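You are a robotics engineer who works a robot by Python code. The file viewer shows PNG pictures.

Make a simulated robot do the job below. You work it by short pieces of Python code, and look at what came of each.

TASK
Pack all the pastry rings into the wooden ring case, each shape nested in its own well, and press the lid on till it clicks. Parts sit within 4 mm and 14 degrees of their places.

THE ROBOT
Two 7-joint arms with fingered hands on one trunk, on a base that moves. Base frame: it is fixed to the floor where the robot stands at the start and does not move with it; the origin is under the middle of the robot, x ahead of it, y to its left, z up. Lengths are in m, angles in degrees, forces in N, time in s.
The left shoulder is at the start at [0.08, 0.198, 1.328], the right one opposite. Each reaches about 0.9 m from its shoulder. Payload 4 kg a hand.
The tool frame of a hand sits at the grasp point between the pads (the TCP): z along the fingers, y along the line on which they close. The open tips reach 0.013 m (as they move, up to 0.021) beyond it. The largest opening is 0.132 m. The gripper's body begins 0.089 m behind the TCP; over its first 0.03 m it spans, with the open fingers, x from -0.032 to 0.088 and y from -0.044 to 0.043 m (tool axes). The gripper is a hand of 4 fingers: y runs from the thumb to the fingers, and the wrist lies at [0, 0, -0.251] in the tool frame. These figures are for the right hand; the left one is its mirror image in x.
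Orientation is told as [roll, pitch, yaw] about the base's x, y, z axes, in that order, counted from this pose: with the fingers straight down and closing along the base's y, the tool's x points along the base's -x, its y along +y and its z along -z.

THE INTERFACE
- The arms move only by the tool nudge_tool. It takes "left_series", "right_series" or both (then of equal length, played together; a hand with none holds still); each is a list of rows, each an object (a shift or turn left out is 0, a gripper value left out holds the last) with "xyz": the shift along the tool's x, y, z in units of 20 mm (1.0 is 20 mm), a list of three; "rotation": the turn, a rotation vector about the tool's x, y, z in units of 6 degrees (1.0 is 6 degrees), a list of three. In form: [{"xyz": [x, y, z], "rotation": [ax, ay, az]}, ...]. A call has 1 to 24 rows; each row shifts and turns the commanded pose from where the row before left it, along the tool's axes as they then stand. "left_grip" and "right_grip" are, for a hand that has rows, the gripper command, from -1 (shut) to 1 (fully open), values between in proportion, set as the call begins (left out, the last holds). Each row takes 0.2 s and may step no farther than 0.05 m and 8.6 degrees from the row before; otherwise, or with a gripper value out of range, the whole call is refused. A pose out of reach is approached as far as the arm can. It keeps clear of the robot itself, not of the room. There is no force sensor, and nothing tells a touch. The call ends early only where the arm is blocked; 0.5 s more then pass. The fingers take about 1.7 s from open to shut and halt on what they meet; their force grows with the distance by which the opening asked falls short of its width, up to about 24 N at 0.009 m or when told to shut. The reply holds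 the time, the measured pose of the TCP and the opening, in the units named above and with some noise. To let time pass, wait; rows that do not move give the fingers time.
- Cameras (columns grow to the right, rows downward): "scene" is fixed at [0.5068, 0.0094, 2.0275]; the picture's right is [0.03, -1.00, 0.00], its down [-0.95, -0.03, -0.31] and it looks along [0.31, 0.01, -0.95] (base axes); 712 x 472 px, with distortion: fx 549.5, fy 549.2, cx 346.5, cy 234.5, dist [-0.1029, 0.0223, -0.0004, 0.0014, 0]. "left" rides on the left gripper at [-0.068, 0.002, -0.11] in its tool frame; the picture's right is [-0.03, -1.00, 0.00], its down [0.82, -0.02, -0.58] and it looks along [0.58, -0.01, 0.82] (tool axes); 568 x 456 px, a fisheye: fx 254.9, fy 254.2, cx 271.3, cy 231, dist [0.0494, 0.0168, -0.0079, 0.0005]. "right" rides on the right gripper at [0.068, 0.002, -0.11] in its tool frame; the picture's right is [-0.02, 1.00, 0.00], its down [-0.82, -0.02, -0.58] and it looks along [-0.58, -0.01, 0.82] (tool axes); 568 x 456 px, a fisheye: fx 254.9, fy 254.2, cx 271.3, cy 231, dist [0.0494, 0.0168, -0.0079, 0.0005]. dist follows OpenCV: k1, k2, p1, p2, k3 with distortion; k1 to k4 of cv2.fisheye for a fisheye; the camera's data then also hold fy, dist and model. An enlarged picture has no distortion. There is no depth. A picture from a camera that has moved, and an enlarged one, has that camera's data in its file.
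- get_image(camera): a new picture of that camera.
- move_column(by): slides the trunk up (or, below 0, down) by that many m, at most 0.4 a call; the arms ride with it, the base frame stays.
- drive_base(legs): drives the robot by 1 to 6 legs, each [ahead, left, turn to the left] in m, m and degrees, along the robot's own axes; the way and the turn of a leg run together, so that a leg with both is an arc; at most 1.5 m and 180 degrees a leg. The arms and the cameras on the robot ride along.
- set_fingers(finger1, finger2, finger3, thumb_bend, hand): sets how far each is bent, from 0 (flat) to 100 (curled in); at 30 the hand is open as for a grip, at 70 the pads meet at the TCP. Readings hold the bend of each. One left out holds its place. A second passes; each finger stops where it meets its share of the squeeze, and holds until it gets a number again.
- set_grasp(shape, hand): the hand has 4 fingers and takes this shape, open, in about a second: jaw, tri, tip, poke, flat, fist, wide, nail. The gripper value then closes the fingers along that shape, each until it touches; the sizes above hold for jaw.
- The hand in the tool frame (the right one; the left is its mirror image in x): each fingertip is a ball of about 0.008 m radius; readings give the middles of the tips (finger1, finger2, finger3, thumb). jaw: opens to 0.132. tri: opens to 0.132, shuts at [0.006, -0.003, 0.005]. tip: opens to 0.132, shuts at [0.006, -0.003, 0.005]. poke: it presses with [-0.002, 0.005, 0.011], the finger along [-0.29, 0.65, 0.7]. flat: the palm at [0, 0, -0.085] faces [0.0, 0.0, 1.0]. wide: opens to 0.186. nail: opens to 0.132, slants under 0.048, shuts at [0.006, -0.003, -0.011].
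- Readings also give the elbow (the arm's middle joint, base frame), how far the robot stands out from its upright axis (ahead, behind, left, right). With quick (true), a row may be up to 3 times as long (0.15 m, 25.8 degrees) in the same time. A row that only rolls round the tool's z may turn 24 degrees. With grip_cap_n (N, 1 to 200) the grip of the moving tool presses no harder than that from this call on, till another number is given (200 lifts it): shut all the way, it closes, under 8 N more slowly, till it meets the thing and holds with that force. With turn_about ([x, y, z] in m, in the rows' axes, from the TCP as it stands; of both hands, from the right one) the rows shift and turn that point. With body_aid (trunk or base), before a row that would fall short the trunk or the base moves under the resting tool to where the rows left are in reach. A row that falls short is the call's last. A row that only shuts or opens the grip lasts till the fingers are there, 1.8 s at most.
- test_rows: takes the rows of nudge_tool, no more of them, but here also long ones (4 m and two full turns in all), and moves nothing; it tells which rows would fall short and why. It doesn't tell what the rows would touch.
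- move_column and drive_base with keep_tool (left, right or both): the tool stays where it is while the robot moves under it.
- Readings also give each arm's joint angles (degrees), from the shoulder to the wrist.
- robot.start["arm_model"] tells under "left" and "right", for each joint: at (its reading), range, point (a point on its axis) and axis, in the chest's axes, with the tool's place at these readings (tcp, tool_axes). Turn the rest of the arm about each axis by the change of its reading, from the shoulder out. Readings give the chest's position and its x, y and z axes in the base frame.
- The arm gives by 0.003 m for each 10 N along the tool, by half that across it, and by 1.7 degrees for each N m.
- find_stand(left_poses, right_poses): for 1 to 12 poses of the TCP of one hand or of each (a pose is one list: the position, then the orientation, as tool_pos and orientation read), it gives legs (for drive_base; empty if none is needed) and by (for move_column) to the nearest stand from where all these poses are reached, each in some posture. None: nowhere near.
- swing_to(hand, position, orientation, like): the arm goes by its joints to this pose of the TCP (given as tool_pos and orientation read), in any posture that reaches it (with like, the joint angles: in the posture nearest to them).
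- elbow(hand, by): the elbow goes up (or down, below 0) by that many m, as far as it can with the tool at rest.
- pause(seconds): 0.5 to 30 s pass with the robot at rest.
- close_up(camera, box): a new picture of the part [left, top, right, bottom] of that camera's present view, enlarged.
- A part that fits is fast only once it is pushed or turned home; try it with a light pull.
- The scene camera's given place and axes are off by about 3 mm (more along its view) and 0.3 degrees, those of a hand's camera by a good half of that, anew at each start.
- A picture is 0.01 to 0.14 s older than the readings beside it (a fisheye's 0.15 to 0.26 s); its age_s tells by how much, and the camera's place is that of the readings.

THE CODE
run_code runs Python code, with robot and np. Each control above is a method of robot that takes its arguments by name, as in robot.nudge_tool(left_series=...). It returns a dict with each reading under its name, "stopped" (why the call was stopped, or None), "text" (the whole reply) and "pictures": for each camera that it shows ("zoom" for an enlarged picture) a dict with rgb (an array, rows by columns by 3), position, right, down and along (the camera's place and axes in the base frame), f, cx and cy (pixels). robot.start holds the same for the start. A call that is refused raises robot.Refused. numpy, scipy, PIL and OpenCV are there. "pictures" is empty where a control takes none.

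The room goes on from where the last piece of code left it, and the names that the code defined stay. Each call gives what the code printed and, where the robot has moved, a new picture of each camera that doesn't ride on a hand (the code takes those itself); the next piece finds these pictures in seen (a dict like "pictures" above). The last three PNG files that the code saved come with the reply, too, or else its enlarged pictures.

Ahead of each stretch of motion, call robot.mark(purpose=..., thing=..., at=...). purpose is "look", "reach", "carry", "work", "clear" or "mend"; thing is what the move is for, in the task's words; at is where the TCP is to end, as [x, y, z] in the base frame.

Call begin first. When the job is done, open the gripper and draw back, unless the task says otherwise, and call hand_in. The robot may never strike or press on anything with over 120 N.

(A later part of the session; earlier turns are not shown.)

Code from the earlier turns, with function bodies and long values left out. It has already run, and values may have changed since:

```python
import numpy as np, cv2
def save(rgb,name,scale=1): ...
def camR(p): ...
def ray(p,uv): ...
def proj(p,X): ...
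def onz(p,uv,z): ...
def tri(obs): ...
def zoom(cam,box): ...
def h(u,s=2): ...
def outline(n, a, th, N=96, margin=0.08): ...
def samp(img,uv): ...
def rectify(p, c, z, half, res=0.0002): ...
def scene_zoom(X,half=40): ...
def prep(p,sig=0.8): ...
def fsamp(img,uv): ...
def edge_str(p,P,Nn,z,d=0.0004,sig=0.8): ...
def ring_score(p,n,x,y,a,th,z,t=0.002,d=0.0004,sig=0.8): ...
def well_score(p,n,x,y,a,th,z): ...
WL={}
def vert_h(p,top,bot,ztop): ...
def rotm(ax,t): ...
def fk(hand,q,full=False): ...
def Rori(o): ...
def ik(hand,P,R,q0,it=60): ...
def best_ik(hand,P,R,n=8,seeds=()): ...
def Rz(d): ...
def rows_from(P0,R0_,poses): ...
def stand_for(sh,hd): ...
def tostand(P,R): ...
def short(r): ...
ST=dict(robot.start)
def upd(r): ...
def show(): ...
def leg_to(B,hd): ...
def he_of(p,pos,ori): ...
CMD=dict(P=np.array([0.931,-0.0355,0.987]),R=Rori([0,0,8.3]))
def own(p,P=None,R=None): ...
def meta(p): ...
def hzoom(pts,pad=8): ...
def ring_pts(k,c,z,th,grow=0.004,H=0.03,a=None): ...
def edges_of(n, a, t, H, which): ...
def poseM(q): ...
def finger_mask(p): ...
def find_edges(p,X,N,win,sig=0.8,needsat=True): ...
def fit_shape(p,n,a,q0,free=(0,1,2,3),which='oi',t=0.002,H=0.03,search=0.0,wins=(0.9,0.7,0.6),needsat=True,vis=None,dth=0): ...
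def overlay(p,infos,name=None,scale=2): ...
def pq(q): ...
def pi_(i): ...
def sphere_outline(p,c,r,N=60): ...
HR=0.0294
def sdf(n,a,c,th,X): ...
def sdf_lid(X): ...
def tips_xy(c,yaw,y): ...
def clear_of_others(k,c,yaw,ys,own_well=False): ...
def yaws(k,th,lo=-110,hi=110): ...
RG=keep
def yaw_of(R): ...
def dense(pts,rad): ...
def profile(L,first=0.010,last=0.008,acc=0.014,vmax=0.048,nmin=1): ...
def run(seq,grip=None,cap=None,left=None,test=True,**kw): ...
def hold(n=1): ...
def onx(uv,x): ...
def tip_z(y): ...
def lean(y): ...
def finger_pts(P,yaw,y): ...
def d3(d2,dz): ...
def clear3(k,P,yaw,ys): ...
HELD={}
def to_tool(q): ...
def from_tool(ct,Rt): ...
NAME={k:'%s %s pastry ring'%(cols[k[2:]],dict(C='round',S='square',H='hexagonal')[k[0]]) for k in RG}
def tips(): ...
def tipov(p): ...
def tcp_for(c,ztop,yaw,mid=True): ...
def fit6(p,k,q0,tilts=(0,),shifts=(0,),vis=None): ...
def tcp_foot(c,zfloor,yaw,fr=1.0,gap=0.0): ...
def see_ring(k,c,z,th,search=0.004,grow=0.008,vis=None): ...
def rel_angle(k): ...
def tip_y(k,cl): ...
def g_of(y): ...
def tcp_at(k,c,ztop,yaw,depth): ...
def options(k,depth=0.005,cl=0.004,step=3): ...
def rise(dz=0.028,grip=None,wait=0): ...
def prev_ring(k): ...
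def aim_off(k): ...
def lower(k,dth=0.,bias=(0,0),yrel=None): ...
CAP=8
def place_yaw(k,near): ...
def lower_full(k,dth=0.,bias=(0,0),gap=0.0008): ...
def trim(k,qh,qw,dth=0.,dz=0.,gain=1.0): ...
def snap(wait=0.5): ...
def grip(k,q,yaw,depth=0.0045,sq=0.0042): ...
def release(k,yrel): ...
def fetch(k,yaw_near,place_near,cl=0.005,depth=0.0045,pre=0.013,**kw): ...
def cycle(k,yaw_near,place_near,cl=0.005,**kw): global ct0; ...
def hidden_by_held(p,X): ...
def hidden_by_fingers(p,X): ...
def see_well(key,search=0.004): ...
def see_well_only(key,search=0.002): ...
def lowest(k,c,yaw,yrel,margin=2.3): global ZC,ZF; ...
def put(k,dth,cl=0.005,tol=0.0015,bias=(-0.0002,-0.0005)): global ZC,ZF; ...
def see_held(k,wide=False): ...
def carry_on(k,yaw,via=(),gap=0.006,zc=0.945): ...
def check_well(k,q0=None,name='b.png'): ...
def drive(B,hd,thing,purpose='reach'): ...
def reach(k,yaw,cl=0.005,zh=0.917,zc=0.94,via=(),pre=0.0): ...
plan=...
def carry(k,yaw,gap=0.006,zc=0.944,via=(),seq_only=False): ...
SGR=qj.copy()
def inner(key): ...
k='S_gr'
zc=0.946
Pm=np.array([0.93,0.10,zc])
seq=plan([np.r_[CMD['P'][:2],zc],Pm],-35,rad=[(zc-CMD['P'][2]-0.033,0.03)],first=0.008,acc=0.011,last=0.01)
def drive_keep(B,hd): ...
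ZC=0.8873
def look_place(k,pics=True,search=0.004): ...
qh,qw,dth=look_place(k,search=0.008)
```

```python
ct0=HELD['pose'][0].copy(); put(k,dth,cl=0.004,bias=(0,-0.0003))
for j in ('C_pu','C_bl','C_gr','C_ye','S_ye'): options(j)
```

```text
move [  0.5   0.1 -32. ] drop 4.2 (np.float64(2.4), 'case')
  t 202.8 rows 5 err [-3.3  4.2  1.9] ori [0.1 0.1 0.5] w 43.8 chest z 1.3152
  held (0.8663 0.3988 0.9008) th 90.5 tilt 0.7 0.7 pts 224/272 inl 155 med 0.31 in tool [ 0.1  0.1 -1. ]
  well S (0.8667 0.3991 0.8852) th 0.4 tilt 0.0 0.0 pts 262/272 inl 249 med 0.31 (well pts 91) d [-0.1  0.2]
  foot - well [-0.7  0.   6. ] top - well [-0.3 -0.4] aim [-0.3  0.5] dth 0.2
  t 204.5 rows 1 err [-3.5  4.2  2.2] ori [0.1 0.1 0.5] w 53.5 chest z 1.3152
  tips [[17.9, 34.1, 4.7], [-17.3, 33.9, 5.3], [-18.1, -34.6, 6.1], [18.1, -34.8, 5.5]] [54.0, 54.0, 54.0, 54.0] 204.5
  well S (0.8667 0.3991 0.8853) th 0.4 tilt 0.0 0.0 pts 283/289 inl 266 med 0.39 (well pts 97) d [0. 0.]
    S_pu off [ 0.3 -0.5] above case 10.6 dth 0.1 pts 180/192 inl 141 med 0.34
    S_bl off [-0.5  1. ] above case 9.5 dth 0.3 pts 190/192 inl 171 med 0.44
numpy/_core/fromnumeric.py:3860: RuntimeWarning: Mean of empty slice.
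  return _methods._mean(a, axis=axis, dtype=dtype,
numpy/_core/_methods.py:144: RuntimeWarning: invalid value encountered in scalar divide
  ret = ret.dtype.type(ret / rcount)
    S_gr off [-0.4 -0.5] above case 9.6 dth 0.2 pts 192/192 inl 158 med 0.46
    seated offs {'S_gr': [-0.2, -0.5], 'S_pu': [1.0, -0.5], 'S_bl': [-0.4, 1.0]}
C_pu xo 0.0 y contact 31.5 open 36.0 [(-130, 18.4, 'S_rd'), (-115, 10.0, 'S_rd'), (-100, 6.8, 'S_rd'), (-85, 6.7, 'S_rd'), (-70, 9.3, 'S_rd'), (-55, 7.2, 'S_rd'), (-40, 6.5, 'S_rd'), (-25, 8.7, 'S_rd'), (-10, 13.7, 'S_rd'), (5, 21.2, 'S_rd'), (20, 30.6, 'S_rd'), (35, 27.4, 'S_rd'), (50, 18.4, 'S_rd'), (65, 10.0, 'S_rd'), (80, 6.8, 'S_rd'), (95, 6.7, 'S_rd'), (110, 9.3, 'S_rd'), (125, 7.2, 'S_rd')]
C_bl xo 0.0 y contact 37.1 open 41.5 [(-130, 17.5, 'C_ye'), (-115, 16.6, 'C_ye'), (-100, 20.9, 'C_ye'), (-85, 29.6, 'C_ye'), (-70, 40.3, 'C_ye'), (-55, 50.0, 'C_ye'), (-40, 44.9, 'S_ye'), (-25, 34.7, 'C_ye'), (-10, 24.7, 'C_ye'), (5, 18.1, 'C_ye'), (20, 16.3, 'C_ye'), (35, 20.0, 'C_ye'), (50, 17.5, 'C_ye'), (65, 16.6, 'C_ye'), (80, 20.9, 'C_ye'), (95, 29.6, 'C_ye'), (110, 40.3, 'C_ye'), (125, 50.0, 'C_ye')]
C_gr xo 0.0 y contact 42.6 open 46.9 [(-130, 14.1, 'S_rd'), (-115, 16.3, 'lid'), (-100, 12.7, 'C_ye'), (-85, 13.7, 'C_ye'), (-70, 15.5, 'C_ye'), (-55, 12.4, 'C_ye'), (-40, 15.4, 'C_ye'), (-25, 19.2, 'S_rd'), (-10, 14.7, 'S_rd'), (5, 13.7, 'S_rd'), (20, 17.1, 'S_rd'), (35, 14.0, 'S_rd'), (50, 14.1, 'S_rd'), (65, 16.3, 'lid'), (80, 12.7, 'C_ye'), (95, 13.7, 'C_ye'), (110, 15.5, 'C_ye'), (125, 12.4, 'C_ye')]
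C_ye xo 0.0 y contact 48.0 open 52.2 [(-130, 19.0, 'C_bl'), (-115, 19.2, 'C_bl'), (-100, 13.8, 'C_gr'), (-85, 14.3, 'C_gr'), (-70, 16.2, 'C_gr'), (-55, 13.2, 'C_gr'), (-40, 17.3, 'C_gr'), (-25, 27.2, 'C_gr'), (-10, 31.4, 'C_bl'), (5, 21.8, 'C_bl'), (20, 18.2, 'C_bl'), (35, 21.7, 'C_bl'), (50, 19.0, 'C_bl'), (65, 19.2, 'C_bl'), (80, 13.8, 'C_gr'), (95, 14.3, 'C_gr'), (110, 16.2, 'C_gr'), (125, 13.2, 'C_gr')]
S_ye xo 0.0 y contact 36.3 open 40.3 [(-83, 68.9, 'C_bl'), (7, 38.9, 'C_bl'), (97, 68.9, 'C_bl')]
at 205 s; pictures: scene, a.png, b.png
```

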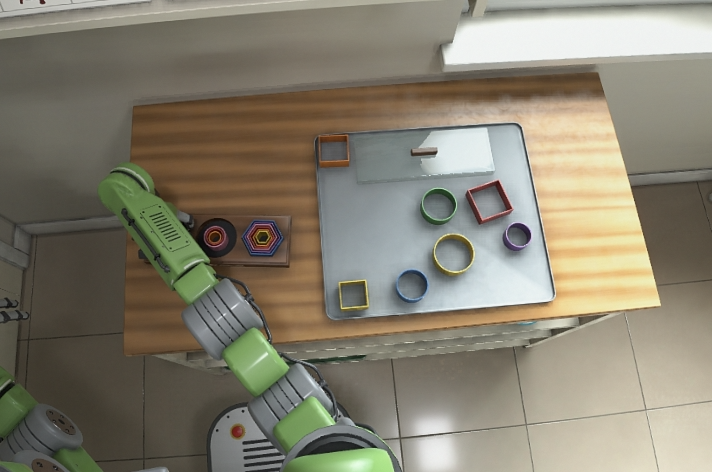

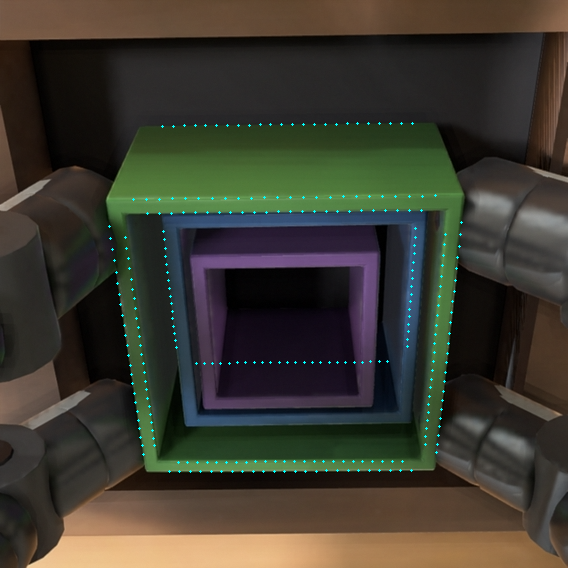

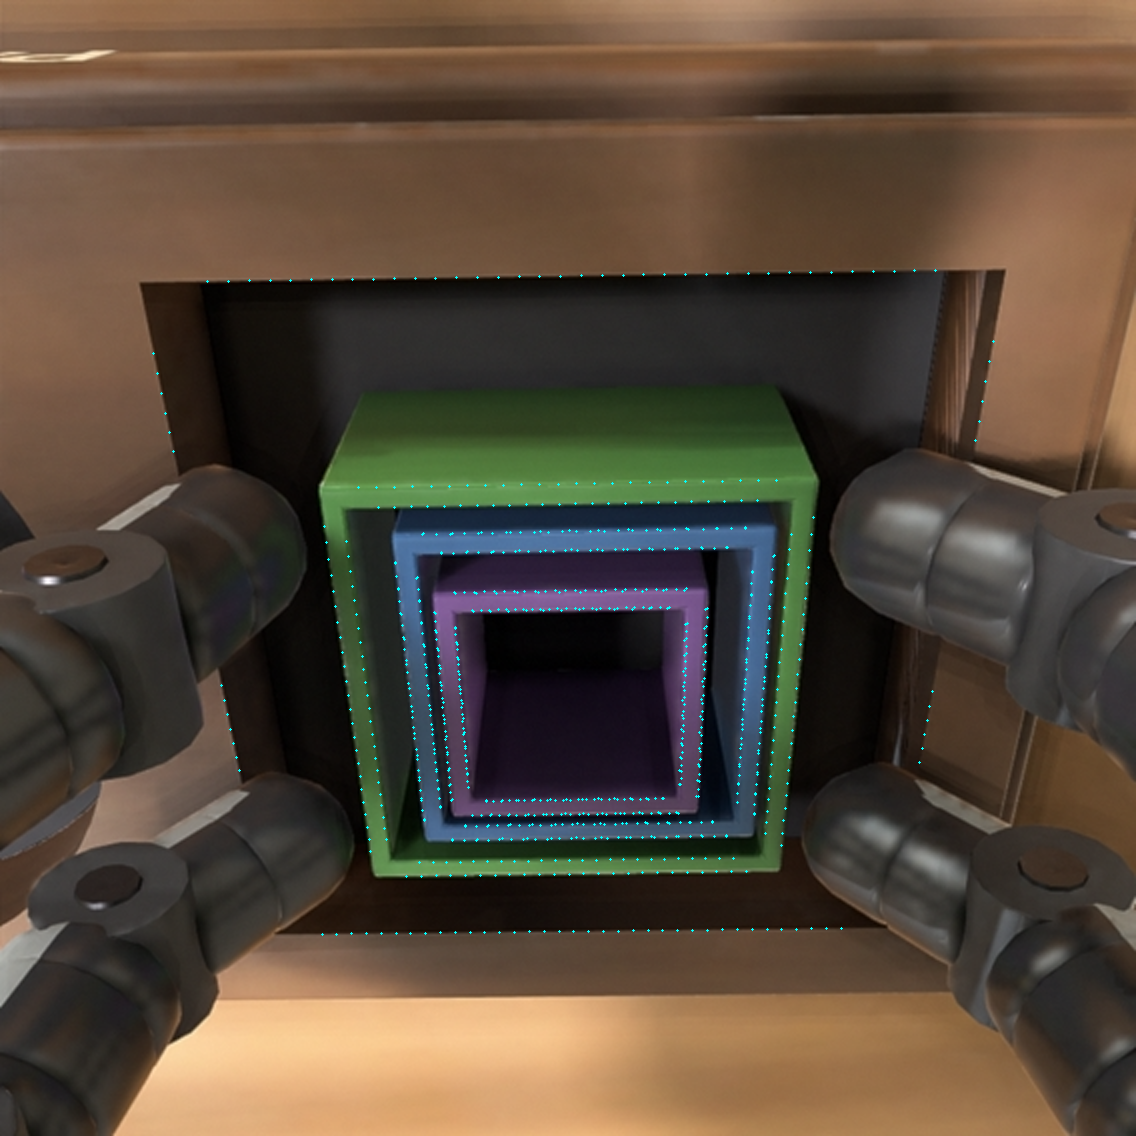

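```python
import inspect
print(CMD['P'],CMD['yaw'],CAP)
for kk,v in RG.items():
    print(kk, v['at'], np.round(v['c'],4), round(v['th'],1), v['a'], v.get('off'))
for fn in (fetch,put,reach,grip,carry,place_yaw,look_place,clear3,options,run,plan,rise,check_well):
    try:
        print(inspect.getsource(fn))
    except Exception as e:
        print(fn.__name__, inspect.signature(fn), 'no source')
p=robot.get_image(camera='scene')['pictures']['scene']
from PIL import Image
Image.fromarray(p['rgb']).resize((1424,944),Image.LANCZOS).save('now.png')
```

```text
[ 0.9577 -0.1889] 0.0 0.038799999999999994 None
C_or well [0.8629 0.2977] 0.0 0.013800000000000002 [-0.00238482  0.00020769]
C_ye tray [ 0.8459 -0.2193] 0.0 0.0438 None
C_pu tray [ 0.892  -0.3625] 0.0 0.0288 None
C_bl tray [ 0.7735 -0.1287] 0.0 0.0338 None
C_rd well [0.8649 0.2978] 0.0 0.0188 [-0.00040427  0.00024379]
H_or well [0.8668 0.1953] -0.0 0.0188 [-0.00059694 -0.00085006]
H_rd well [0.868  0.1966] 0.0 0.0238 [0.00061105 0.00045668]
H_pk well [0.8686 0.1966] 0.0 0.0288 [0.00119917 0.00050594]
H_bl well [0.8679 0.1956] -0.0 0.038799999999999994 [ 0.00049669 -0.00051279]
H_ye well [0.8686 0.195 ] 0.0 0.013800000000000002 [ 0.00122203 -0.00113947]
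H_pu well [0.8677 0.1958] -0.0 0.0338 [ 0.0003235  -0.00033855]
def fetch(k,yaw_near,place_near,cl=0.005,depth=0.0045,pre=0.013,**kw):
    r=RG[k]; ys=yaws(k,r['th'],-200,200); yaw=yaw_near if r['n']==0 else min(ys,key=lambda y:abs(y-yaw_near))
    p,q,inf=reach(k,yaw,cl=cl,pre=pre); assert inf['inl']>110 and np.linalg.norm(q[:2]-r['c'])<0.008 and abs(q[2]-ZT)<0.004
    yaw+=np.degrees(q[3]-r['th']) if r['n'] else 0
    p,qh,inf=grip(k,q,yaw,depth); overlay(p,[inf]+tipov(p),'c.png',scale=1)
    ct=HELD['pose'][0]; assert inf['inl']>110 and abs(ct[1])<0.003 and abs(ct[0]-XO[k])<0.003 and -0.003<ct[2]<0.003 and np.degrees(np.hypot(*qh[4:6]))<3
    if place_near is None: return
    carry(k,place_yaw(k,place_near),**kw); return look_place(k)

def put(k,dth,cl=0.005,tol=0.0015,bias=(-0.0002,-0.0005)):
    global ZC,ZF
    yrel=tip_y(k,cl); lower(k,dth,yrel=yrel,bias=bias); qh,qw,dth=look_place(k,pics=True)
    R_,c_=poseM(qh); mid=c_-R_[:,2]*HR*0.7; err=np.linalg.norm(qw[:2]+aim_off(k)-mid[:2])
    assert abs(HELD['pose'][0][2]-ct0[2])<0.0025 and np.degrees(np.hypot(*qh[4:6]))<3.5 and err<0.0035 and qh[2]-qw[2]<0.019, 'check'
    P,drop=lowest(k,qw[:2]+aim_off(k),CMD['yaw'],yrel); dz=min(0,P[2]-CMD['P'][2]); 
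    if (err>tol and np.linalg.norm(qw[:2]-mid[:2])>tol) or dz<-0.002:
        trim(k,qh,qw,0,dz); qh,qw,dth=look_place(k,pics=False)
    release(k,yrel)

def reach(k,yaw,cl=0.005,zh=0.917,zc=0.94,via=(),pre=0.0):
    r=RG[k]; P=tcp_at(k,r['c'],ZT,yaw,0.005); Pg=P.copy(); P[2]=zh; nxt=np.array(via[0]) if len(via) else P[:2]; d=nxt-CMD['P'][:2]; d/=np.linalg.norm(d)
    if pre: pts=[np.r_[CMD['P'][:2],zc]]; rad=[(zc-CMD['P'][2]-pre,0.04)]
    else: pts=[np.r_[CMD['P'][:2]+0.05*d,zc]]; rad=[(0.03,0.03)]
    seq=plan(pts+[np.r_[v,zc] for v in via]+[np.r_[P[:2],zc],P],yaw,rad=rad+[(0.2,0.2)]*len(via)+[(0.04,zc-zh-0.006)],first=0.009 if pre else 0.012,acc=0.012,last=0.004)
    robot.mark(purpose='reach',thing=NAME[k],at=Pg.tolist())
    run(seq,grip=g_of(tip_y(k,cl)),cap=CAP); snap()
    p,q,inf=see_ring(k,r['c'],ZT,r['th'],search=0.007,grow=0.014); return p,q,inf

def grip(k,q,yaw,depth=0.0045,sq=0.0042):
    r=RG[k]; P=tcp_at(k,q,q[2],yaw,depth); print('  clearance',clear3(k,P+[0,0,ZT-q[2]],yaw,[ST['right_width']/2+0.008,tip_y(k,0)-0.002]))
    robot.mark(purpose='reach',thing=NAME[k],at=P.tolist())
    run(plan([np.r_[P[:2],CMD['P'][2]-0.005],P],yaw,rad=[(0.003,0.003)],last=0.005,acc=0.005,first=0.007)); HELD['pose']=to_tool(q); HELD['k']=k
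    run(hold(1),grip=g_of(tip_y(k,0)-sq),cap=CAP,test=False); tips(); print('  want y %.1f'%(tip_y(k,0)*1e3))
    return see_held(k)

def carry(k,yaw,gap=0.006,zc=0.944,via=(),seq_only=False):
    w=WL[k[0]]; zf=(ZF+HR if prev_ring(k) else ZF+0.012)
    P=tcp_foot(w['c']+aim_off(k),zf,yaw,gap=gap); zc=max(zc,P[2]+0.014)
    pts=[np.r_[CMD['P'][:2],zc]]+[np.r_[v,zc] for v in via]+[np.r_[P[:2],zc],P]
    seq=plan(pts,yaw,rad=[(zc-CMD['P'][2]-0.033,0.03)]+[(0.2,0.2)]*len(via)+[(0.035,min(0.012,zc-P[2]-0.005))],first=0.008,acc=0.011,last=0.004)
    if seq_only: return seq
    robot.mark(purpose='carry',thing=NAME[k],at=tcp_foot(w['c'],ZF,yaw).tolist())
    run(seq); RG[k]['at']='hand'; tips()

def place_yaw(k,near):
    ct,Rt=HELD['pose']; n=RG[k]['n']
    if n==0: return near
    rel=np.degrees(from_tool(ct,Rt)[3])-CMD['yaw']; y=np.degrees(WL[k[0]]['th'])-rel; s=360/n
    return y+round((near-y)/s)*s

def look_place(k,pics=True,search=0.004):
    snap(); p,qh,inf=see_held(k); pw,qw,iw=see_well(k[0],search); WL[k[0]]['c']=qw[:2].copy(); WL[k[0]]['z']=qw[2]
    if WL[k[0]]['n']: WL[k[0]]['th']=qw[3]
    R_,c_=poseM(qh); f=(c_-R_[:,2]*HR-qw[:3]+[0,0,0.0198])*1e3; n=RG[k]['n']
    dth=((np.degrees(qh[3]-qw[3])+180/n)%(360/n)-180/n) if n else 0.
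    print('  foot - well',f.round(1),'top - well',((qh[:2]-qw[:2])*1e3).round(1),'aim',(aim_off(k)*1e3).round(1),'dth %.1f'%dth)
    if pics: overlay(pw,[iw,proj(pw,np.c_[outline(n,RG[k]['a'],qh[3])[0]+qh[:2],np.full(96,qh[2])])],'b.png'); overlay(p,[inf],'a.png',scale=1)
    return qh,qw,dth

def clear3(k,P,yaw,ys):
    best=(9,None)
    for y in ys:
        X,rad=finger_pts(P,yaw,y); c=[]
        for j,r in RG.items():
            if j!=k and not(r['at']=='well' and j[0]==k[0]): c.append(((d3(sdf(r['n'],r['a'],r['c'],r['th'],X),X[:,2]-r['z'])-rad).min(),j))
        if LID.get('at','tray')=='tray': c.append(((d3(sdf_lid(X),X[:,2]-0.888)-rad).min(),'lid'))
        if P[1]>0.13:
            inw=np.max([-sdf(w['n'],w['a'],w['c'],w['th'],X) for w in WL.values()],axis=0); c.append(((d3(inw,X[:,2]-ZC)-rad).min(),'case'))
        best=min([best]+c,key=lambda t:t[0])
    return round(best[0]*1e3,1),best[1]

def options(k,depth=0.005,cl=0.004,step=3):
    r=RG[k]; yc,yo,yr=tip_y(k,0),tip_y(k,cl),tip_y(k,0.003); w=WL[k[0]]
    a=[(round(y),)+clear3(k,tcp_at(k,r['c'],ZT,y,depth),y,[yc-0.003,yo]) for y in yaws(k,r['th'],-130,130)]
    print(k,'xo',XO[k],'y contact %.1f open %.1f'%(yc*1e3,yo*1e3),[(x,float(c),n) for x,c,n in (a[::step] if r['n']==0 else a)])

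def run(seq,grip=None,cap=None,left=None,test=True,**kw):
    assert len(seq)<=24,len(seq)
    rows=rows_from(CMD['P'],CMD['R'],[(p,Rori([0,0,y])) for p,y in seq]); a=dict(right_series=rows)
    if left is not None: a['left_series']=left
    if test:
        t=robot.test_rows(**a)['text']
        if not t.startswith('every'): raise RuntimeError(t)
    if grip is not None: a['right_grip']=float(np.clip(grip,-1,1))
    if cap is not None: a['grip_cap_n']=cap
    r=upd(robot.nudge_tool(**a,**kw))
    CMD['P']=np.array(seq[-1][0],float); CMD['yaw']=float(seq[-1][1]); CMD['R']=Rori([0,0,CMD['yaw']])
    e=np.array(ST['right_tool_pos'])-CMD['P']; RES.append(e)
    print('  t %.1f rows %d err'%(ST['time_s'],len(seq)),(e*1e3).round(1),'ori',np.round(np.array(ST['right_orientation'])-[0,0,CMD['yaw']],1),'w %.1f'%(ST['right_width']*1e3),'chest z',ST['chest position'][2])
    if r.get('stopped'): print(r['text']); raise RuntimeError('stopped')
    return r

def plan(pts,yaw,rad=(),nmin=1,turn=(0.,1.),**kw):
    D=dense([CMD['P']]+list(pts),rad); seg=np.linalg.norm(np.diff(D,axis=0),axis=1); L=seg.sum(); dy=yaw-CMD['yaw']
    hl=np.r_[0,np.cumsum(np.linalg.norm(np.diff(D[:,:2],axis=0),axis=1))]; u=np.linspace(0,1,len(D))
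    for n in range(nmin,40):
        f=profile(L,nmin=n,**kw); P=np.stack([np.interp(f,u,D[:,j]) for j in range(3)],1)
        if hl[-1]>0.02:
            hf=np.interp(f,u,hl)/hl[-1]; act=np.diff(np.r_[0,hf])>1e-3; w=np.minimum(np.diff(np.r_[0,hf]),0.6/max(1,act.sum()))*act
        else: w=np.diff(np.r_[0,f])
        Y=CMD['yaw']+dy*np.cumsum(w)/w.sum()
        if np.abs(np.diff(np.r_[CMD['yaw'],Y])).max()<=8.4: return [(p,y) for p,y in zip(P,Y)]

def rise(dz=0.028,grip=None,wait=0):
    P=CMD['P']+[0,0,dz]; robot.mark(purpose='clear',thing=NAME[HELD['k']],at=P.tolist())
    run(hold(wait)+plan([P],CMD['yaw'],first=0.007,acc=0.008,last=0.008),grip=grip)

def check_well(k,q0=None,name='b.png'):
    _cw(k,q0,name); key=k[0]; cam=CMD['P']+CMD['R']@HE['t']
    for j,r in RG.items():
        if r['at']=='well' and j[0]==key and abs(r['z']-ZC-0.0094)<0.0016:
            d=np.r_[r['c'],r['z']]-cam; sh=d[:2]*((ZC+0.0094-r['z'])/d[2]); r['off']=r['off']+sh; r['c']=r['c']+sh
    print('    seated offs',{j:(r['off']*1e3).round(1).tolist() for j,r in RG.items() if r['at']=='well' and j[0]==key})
at 205 s; pictures: now.png
```

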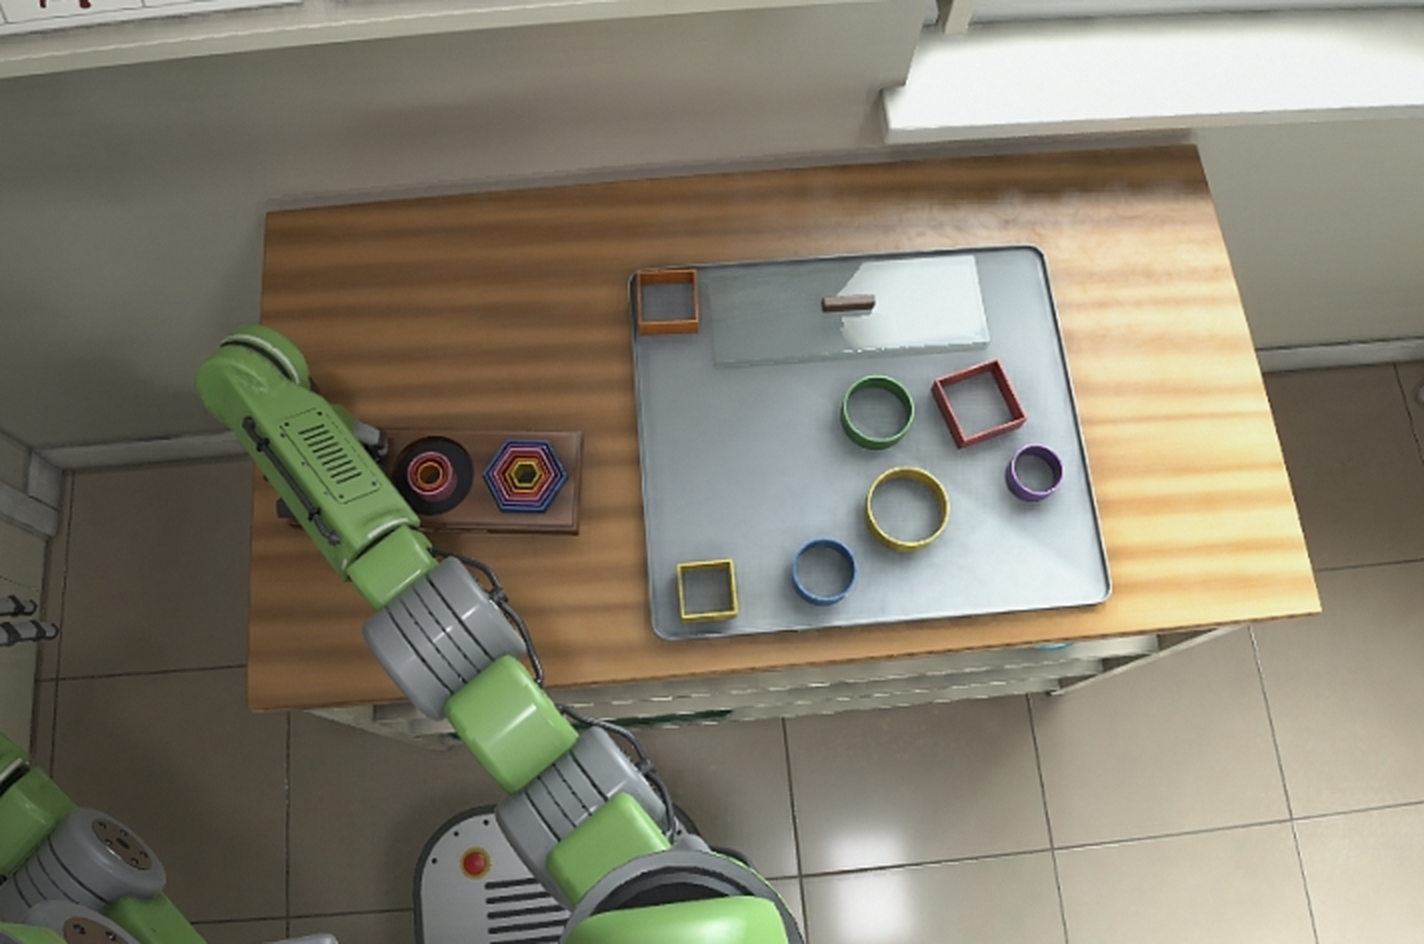

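```python
print(CMD['P'],CMD['yaw'],CAP, ST['right_width'])
for kk in ['C_pu','C_bl','C_gr','C_ye','S_ye','S_or','S_rd']:
    options(kk)
    w=WL[kk[0]]; out=[]
    for y in (range(-90,91,15) if kk[0]=='C' else (-90,0,90)):
        P=tcp_at(kk,w['c'],ZC+0.0094+0.002,y,0.0045)
        out.append((y,)+clear3(kk,P,y,[tip_y(kk,0)-0.002,tip_y(kk,0.005)]))
    print('   place',[(a,float(b),c) for a,b,c in out])
```

```text
[0.86642812 0.3986173  0.89977283] 0.9018953957439138 8 0.0535
C_pu xo 0.0 y contact 31.5 open 36.0 [(-130, 18.4, 'S_rd'), (-115, 10.0, 'S_rd'), (-100, 6.8, 'S_rd'), (-85, 6.7, 'S_rd'), (-70, 9.3, 'S_rd'), (-55, 7.2, 'S_rd'), (-40, 6.5, 'S_rd'), (-25, 8.7, 'S_rd'), (-10, 13.7, 'S_rd'), (5, 21.2, 'S_rd'), (20, 30.6, 'S_rd'), (35, 27.4, 'S_rd'), (50, 18.4, 'S_rd'), (65, 10.0, 'S_rd'), (80, 6.8, 'S_rd'), (95, 6.7, 'S_rd'), (110, 9.3, 'S_rd'), (125, 7.2, 'S_rd')]
   place [(-90, 0.9, 'case'), (-75, 0.9, 'case'), (-60, 0.9, 'case'), (-45, 0.9, 'case'), (-30, 0.9, 'case'), (-15, 0.9, 'case'), (0, 0.9, 'case'), (15, 0.9, 'case'), (30, 0.9, 'case'), (45, 0.9, 'case'), (60, 0.9, 'case'), (75, 0.9, 'case'), (90, 0.9, 'case')]
C_bl xo 0.0 y contact 37.1 open 41.5 [(-130, 17.5, 'C_ye'), (-115, 16.6, 'C_ye'), (-100, 20.9, 'C_ye'), (-85, 29.6, 'C_ye'), (-70, 40.3, 'C_ye'), (-55, 50.0, 'C_ye'), (-40, 44.9, 'S_ye'), (-25, 34.7, 'C_ye'), (-10, 24.7, 'C_ye'), (5, 18.1, 'C_ye'), (20, 16.3, 'C_ye'), (35, 20.0, 'C_ye'), (50, 17.5, 'C_ye'), (65, 16.6, 'C_ye'), (80, 20.9, 'C_ye'), (95, 29.6, 'C_ye'), (110, 40.3, 'C_ye'), (125, 50.0, 'C_ye')]
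   place [(-90, -0.5, 'case'), (-75, -0.5, 'case'), (-60, -0.5, 'case'), (-45, -0.5, 'case'), (-30, -0.5, 'case'), (-15, -0.5, 'case'), (0, -0.5, 'case'), (15, -0.5, 'case'), (30, -0.5, 'case'), (45, -0.5, 'case'), (60, -0.5, 'case'), (75, -0.5, 'case'), (90, -0.5, 'case')]
C_gr xo 0.0 y contact 42.6 open 46.9 [(-130, 14.1, 'S_rd'), (-115, 16.3, 'lid'), (-100, 12.7, 'C_ye'), (-85, 13.7, 'C_ye'), (-70, 15.5, 'C_ye'), (-55, 12.4, 'C_ye'), (-40, 15.4, 'C_ye'), (-25, 19.2, 'S_rd'), (-10, 14.7, 'S_rd'), (5, 13.7, 'S_rd'), (20, 17.1, 'S_rd'), (35, 14.0, 'S_rd'), (50, 14.1, 'S_rd'), (65, 16.3, 'lid'), (80, 12.7, 'C_ye'), (95, 13.7, 'C_ye'), (110, 15.5, 'C_ye'), (125, 12.4, 'C_ye')]
   place [(-90, -0.5, 'case'), (-75, -0.5, 'case'), (-60, -0.5, 'case'), (-45, -0.5, 'case'), (-30, -0.5, 'case'), (-15, -2.3, 'H_bl'), (0, -0.5, 'case'), (15, -0.5, 'case'), (30, -0.5, 'case'), (45, -0.5, 'case'), (60, -0.5, 'case'), (75, -0.5, 'case'), (90, -0.5, 'case')]
C_ye xo 0.0 y contact 48.0 open 52.2 [(-130, 19.0, 'C_bl'), (-115, 19.2, 'C_bl'), (-100, 13.8, 'C_gr'), (-85, 14.3, 'C_gr'), (-70, 16.2, 'C_gr'), (-55, 13.2, 'C_gr'), (-40, 17.3, 'C_gr'), (-25, 27.2, 'C_gr'), (-10, 31.4, 'C_bl'), (5, 21.8, 'C_bl'), (20, 18.2, 'C_bl'), (35, 21.7, 'C_bl'), (50, 19.0, 'C_bl'), (65, 19.2, 'C_bl'), (80, 13.8, 'C_gr'), (95, 14.3, 'C_gr'), (110, 16.2, 'C_gr'), (125, 13.2, 'C_gr')]
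   place [(-90, -0.5, 'case'), (-75, -0.5, 'case'), (-60, -0.5, 'case'), (-45, -0.5, 'case'), (-30, -0.5, 'case'), (-15, -6.6, 'H_bl'), (0, -0.5, 'case'), (15, -4.3, 'H_bl'), (30, -2.0, 'H_bl'), (45, -0.5, 'case'), (60, -0.5, 'case'), (75, -0.5, 'case'), (90, -0.5, 'case')]
S_ye xo 0.0 y contact 36.3 open 40.3 [(-83, 68.9, 'C_bl'), (7, 38.9, 'C_bl'), (97, 68.9, 'C_bl')]
   place [(-90, -0.5, 'case'), (0, -0.5, 'case'), (90, -0.5, 'case')]
S_or xo 0.0 y contact 41.3 open 45.3 [(-85, 20.2, 'lid'), (5, -6.8, 'lid'), (95, 20.2, 'lid')]
   place [(-90, -0.5, 'case'), (0, -0.5, 'case'), (90, -0.5, 'case')]
S_rd xo 0.0 y contact 46.3 open 50.3 [(-68, 8.8, 'C_pu'), (22, 15.1, 'C_gr'), (112, 8.8, 'C_pu')]
   place [(-90, -0.5, 'case'), (0, -0.5, 'case'), (90, -0.5, 'case')]
at 205 s; pictures: none, as the robot has not moved
```

```python
k='C_pu'
qh,qw,dth=fetch(k,12,12)
```

```text
t 209.9 rows 21 err [ 3.   4.8 -0.5] ori [ 0.1 -0.2  0.2] w 57.4 chest z 1.3156
  ring C_pu (0.8895 -0.3634 0.8934) th 0.0 tilt 0.0 0.0 pts 170/192 inl 162 med 0.20 d [-2.5 -0.9]
  clearance (np.float64(28.0), 'S_rd')
  t 211.6 rows 4 err [ 4.   2.7 -0.2] ori [ 0.3 -0.3  0.2] w 57.4 chest z 1.3156
  t 213.0 rows 1 err [ 4.2  2.9 -0.1] ori [ 0.2 -0.3  0.2] w 43.7 chest z 1.3156
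  tips [[18.0, 30.2, 5.5], [-18.2, 29.6, 4.8], [-17.8, -27.8, 4.9], [18.9, -30.5, 4.9]] [56.0, 57.0, 58.0, 57.0] 213.0
  want y 31.5
  held (0.8886 -0.3630 0.8939) th 0.0 tilt -0.1 -0.9 pts 246/266 inl 202 med 0.28 in tool [ 0.8  0.6 -0. ]
  t 218.2 rows 20 err [-0.1  3.3  0.2] ori [ 0.1 -0.1  0.3] w 43.9 chest z 1.3197
  tips [[18.0, 30.2, 5.5], [-18.2, 29.6, 4.8], [-17.8, -27.8, 4.9], [18.9, -30.5, 4.9]] [56.0, 58.0, 58.0, 56.0] 218.2
  held (0.8647 0.2981 0.9308) th -0.0 tilt -0.3 0.2 pts 262/264 inl 168 med 0.58 in tool [ 0.7  0.8 -0.2]
  well C (0.8666 0.2994 0.8879) th 0.8 tilt 0.0 0.0 pts 266/275 inl 228 med 0.42 (well pts 61) d [1.3 1.9]
  foot - well [-2.1 -1.5 33.3] top - well [-2.  -1.3] aim [-0.3  0.3] dth 0.0
at 219 s; pictures: scene, c.png, b.png, a.png
```

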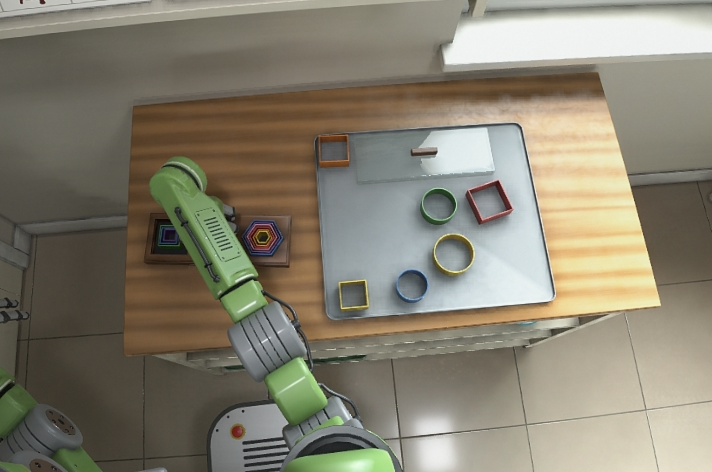

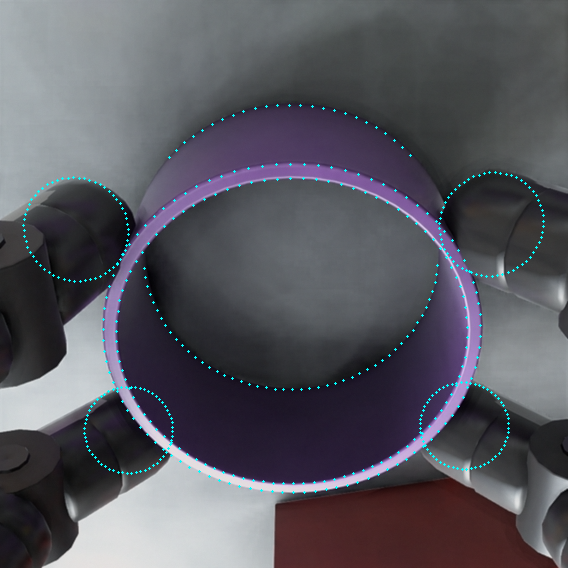

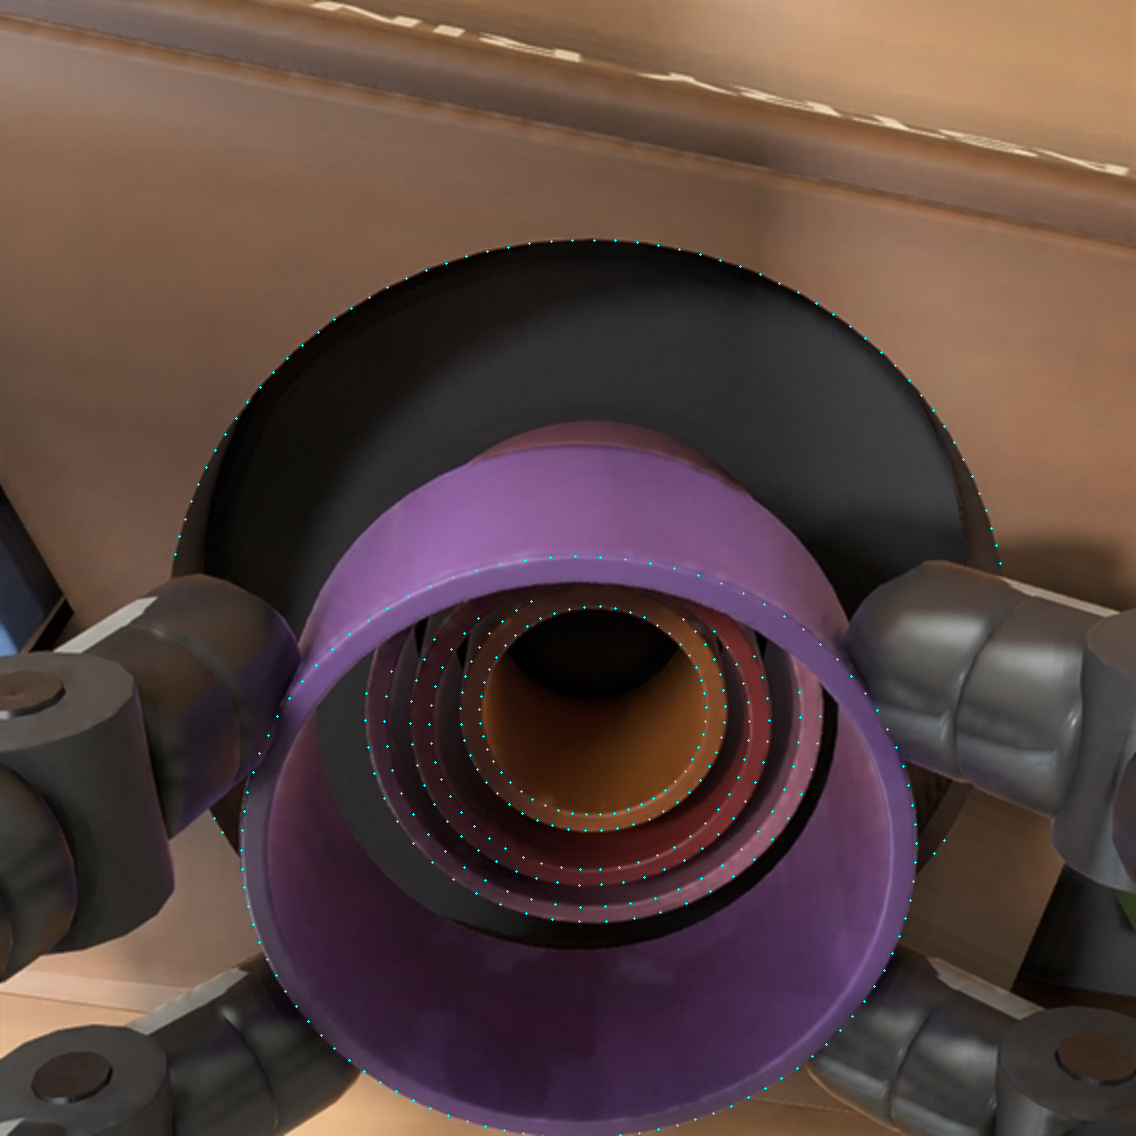

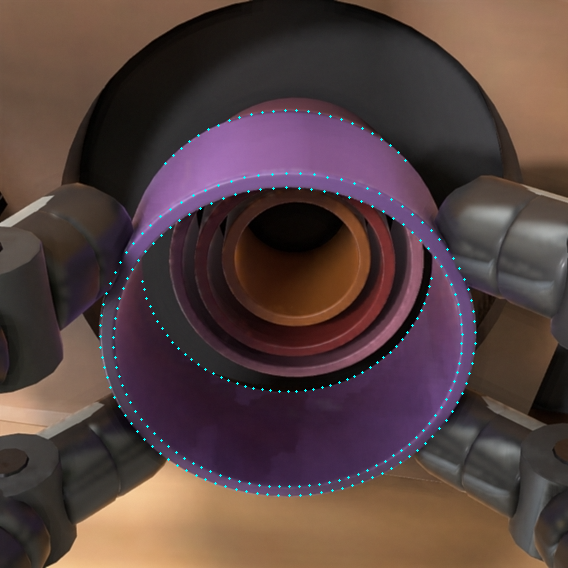

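```python
ct0=HELD['pose'][0].copy(); put(k,dth,cl=0.004)
```

```text
move [  1.6   1.2 -29.2] drop 4.0 (np.float64(2.4), 'case')
  t 220.2 rows 5 err [-1.3  3.4  0.1] ori [-0.1 -0.2  0.3] w 44.2 chest z 1.3175
  held (0.8663 0.2990 0.9018) th -0.0 tilt 0.2 0.7 pts 225/264 inl 150 med 0.62 in tool [ 0.6  0.6 -0.2]
  well C (0.8672 0.2999 0.8882) th 0.8 tilt 0.0 0.0 pts 370/372 inl 325 med 0.48 (well pts 84) d [0.6 0.4]
  foot - well [-1.3 -0.7  3.9] top - well [-0.9 -0.9] aim [-0.3  0.3] dth 0.0
  t 221.8 rows 1 err [-1.   2.9 -0.6] ori [-0.1 -0.2  0.3] w 55.2 chest z 1.3175
  tips [[17.9, 35.3, 5.1], [-17.9, 34.9, 5.2], [-18.1, -35.2, 4.9], [18.5, -35.7, 4.8]] [53.0, 54.0, 54.0, 53.0] 221.8
  well C (0.8673 0.2998 0.8881) th 0.8 tilt 0.0 0.0 pts 378/380 inl 308 med 0.47 (well pts 90) d [ 0.1 -0. ]
    C_or off [-2.5  0.2] above case 9.8 dth 0.0 pts 192/192 inl 167 med 0.50
    C_rd off [-0.3  0.3] above case 9.5 dth 0.0 pts 192/192 inl 181 med 0.52
    C_pk off [-0.6  0.6] above case 9.6 dth 0.0 pts 192/192 inl 172 med 0.45
    C_pu off [-1.3 -0.8] above case 9.4 dth 0.0 pts 179/192 inl 149 med 0.57
    seated offs {'C_pk': [-0.4, 0.6], 'C_or': [-2.3, 0.3], 'C_pu': [-1.3, -0.8], 'C_rd': [-0.3, 0.3]}
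at 222 s; pictures: scene, a.png, b.png
```

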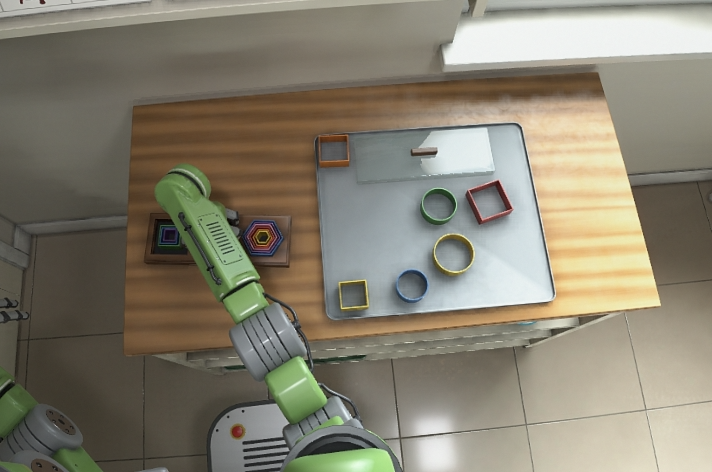

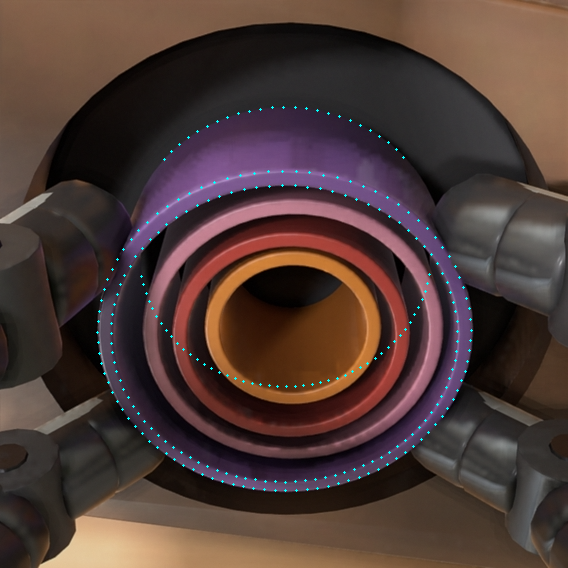

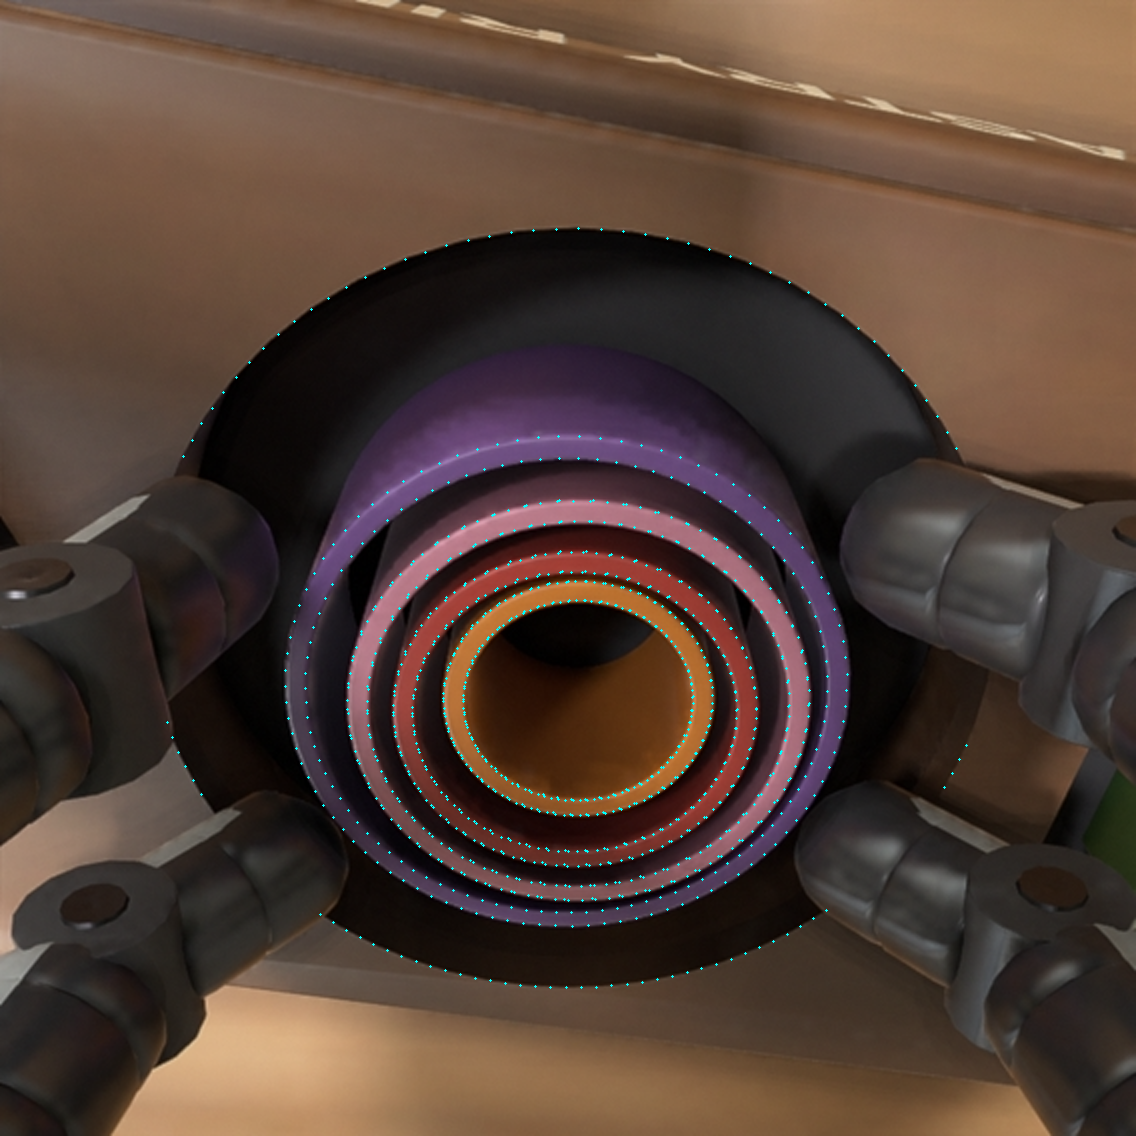

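```python
def clear_rings(k,P,yaw,ys):
    best=(9,None)
    for y in ys:
        X,rad=finger_pts(P,yaw,y)
        for j,r in RG.items():
            if j!=k and r['at']=='well' and j[0]!=k[0]:
                c=(d3(sdf(r['n'],r['a'],r['c'],r['th'],X),X[:,2]-r['z'])-rad).min()
                if c<best[0]: best=(c,j)
    return round(float(best[0])*1e3,1),best[1]
for kk in ['C_bl','C_gr','C_ye','S_ye','S_or','S_rd']:
    w=WL[kk[0]]; out=[]
    for y in (range(-90,91,10) if kk[0]=='C' else (-90,0,90)):
        P=tcp_at(kk,w['c'],ZC+0.0094+0.004,y,0.0045)
        out.append((y,)+clear_rings(kk,P,y,[tip_y(kk,0)-0.002,tip_y(kk,0.005)]))
    print(kk,out)
show()
```

```text
C_bl [(-90, 45.7, 'H_bl'), (-80, 39.5, 'H_bl'), (-70, 32.8, 'H_bl'), (-60, 26.4, 'H_bl'), (-50, 19.1, 'H_bl'), (-40, 12.7, 'H_bl'), (-30, 7.2, 'H_bl'), (-20, 5.2, 'H_bl'), (-10, 8.9, 'H_bl'), (0, 14.8, 'H_bl'), (10, 9.5, 'H_bl'), (20, 5.4, 'H_bl'), (30, 6.7, 'H_bl'), (40, 12.0, 'H_bl'), (50, 18.5, 'H_bl'), (60, 25.7, 'H_bl'), (70, 32.1, 'H_bl'), (80, 38.8, 'H_bl'), (90, 45.7, 'H_bl')]
C_gr [(-90, 48.5, 'H_bl'), (-80, 41.3, 'H_bl'), (-70, 33.7, 'H_bl'), (-60, 26.4, 'H_bl'), (-50, 18.2, 'H_bl'), (-40, 10.9, 'H_bl'), (-30, 4.7, 'H_bl'), (-20, 0.6, 'H_bl'), (-10, 4.4, 'H_bl'), (0, 10.7, 'H_bl'), (10, 5.0, 'H_bl'), (20, 0.6, 'H_bl'), (30, 4.1, 'H_bl'), (40, 10.3, 'H_bl'), (50, 17.6, 'H_bl'), (60, 25.7, 'H_bl'), (70, 33.1, 'H_bl'), (80, 40.7, 'H_bl'), (90, 48.5, 'H_bl')]
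C_ye [(-90, 51.2, 'H_bl'), (-80, 43.2, 'H_bl'), (-70, 34.6, 'H_bl'), (-60, 26.4, 'H_bl'), (-50, 17.4, 'H_bl'), (-40, 9.2, 'H_bl'), (-30, 2.1, 'H_bl'), (-20, -3.7, 'H_bl'), (-10, -0.2, 'H_bl'), (0, 6.4, 'H_bl'), (10, 0.5, 'H_bl'), (20, -4.1, 'H_bl'), (30, 1.5, 'H_bl'), (40, 8.6, 'H_bl'), (50, 16.8, 'H_bl'), (60, 25.8, 'H_bl'), (70, 34.0, 'H_bl'), (80, 42.6, 'H_bl'), (90, 51.2, 'H_bl')]
S_ye [(-90, 52.5, 'C_pu'), (0, 22.9, 'C_pu'), (90, 52.5, 'C_pu')]
S_or [(-90, 54.5, 'C_pu'), (0, 19.1, 'C_pu'), (90, 54.5, 'C_pu')]
S_rd [(-90, 56.8, 'C_pu'), (0, 15.1, 'C_pu'), (90, 56.8, 'C_pu')]
t 221.8 tcp [0.866, 0.3015, 0.9009] [-0.1, -0.2, 12.3] w 0.0552 chest [0.3188, 0.1915, 1.3175] q [-24.9, 16.4, 66.3, 11.0, 37.7, -114.3, -30.7]
at 222 s; pictures: none, as the robot has not moved
```

```python
am=robot.start['arm_model']['right']
print({kk:(v if kk!='joints' else None) for kk,v in am.items()} if isinstance(am,dict) else am)
try:
    for j in am['joints']: print(j)
except Exception as e: print(e)
for P,y in [((0.866,0.298,0.93),90),((0.866,0.298,0.93),-90),((0.866,0.399,0.93),90),((0.866,0.399,0.93),-90),((0.958,-0.189,0.93),60),((0.958,-0.189,0.93),-60),((0.846,-0.219,0.93),60),((0.846,-0.219,0.93),-60),((0.748,-0.005,0.92),7)]:
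    seq=[(CMD['P']+[0,0,0.03],CMD['yaw'])]+[(CMD['P']+[0,0,0.03]+(np.array(P)-CMD['P']-[0,0,0.03])*s,CMD['yaw']+(y-CMD['yaw'])*s) for s in np.linspace(0.1,1,15)]
    rows=rows_from(CMD['P'],CMD['R'],[(p,Rori([0,0,yy])) for p,yy in seq])
    print(P,y,robot.test_rows(right_series=rows)['text'][:400])
```

```text
{'at': [11.59, 12.03, 54.08, 51.75, 73.05, -162.68, -28.56], 'range': [[-107.0, 107.0], [-66.0, 124.0], [-26.0, 95.0], [2.0, 147.0], [-164.0, 164.0], [-164.0, 164.0], [-172.0, 172.0]], 'point': [[0.077, -0.1971, 0.1004], [0.0772, -0.1972, 0.0004], [0.1119, -0.2042, -0.1638], [0.2766, -0.238, -0.1986], [0.3777, -0.2587, -0.1846], [0.5572, -0.2956, -0.0872], [0.5574, -0.2956, -0.1572]], 'axis': [[0.0021, -0.0003, -1.0], [-0.2009, -0.9796, -0.0001], [-0.2009, -0.9796, -0.0001], [-0.2009, -0.9796, -0.0001], [0.8651, -0.1775, 0.4691], [0.7626, -0.4141, -0.4969], [0.0038, -0.0008, -1.0]], 'slides': [False, False, False, False, False, False, False], 'tcp': [0.5581, -0.2958, -0.3386], 'tool_axes': [[-1.0, -0.0005, -0.0038], [-0.0005, 1.0, -0.0008], [0.0038, -0.0008, -1.0]]}
'joints'
(0.866, 0.298, 0.93) 90 every row is in reach
right fingertips at the last pose, as now bent (base frame): [[0.83, 0.283, 0.926], [0.83, 0.319, 0.926], [0.9, 0.319, 0.926], [0.9, 0.282, 0.926]]
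(0.866, 0.298, 0.93) -90 every row is in reach
right fingertips at the last pose, as now bent (base frame): [[0.899, 0.319, 0.926], [0.9, 0.283, 0.926], [0.83, 0.283, 0.926], [0.829, 0.32, 0.926]]
(0.866, 0.399, 0.93) 90 every row is in reach
right fingertips at the last pose, as now bent (base frame): [[0.829, 0.384, 0.926], [0.829, 0.42, 0.926], [0.899, 0.42, 0.927], [0.899, 0.383, 0.926]]
(0.866, 0.399, 0.93) -90 every row is in reach
right fingertips at the last pose, as now bent (base frame): [[0.899, 0.42, 0.927], [0.899, 0.384, 0.926], [0.829, 0.384, 0.926], [0.829, 0.421, 0.926]]
(0.958, -0.189, 0.93) 60 every row is in reach
right fingertips at the last pose, as now bent (base frame): [[0.921, -0.183, 0.926], [0.939, -0.152, 0.926], [1.0, -0.187, 0.926], [0.982, -0.219, 0.926]]
(0.958, -0.189, 0.93) -60 every row is in reach
right fingertips at the last pose, as now bent (base frame): [[0.981, -0.152, 0.926], [1.0, -0.183, 0.926], [0.939, -0.218, 0.926], [0.92, -0.186, 0.926]]
(0.846, -0.219, 0.93) 60 every row is in reach
right fingertips at the last pose, as now bent (base frame): [[0.809, -0.214, 0.925], [0.827, -0.183, 0.926], [0.888, -0.217, 0.926], [0.87, -0.25, 0.926]]
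(0.846, -0.219, 0.93) -60 every row is in reach
right fingertips at the last pose, as now bent (base frame): [[0.869, -0.183, 0.926], [0.888, -0.214, 0.926], [0.827, -0.249, 0.925], [0.809, -0.217, 0.925]]
(0.748, -0.005, 0.92) 7 every row is in reach
right fingertips at the last pose, as now bent (base frame): [[0.727, 0.03, 0.916], [0.762, 0.034, 0.916], [0.771, -0.035, 0.916], [0.735, -0.04, 0.916]]
at 222 s; pictures: scene
```

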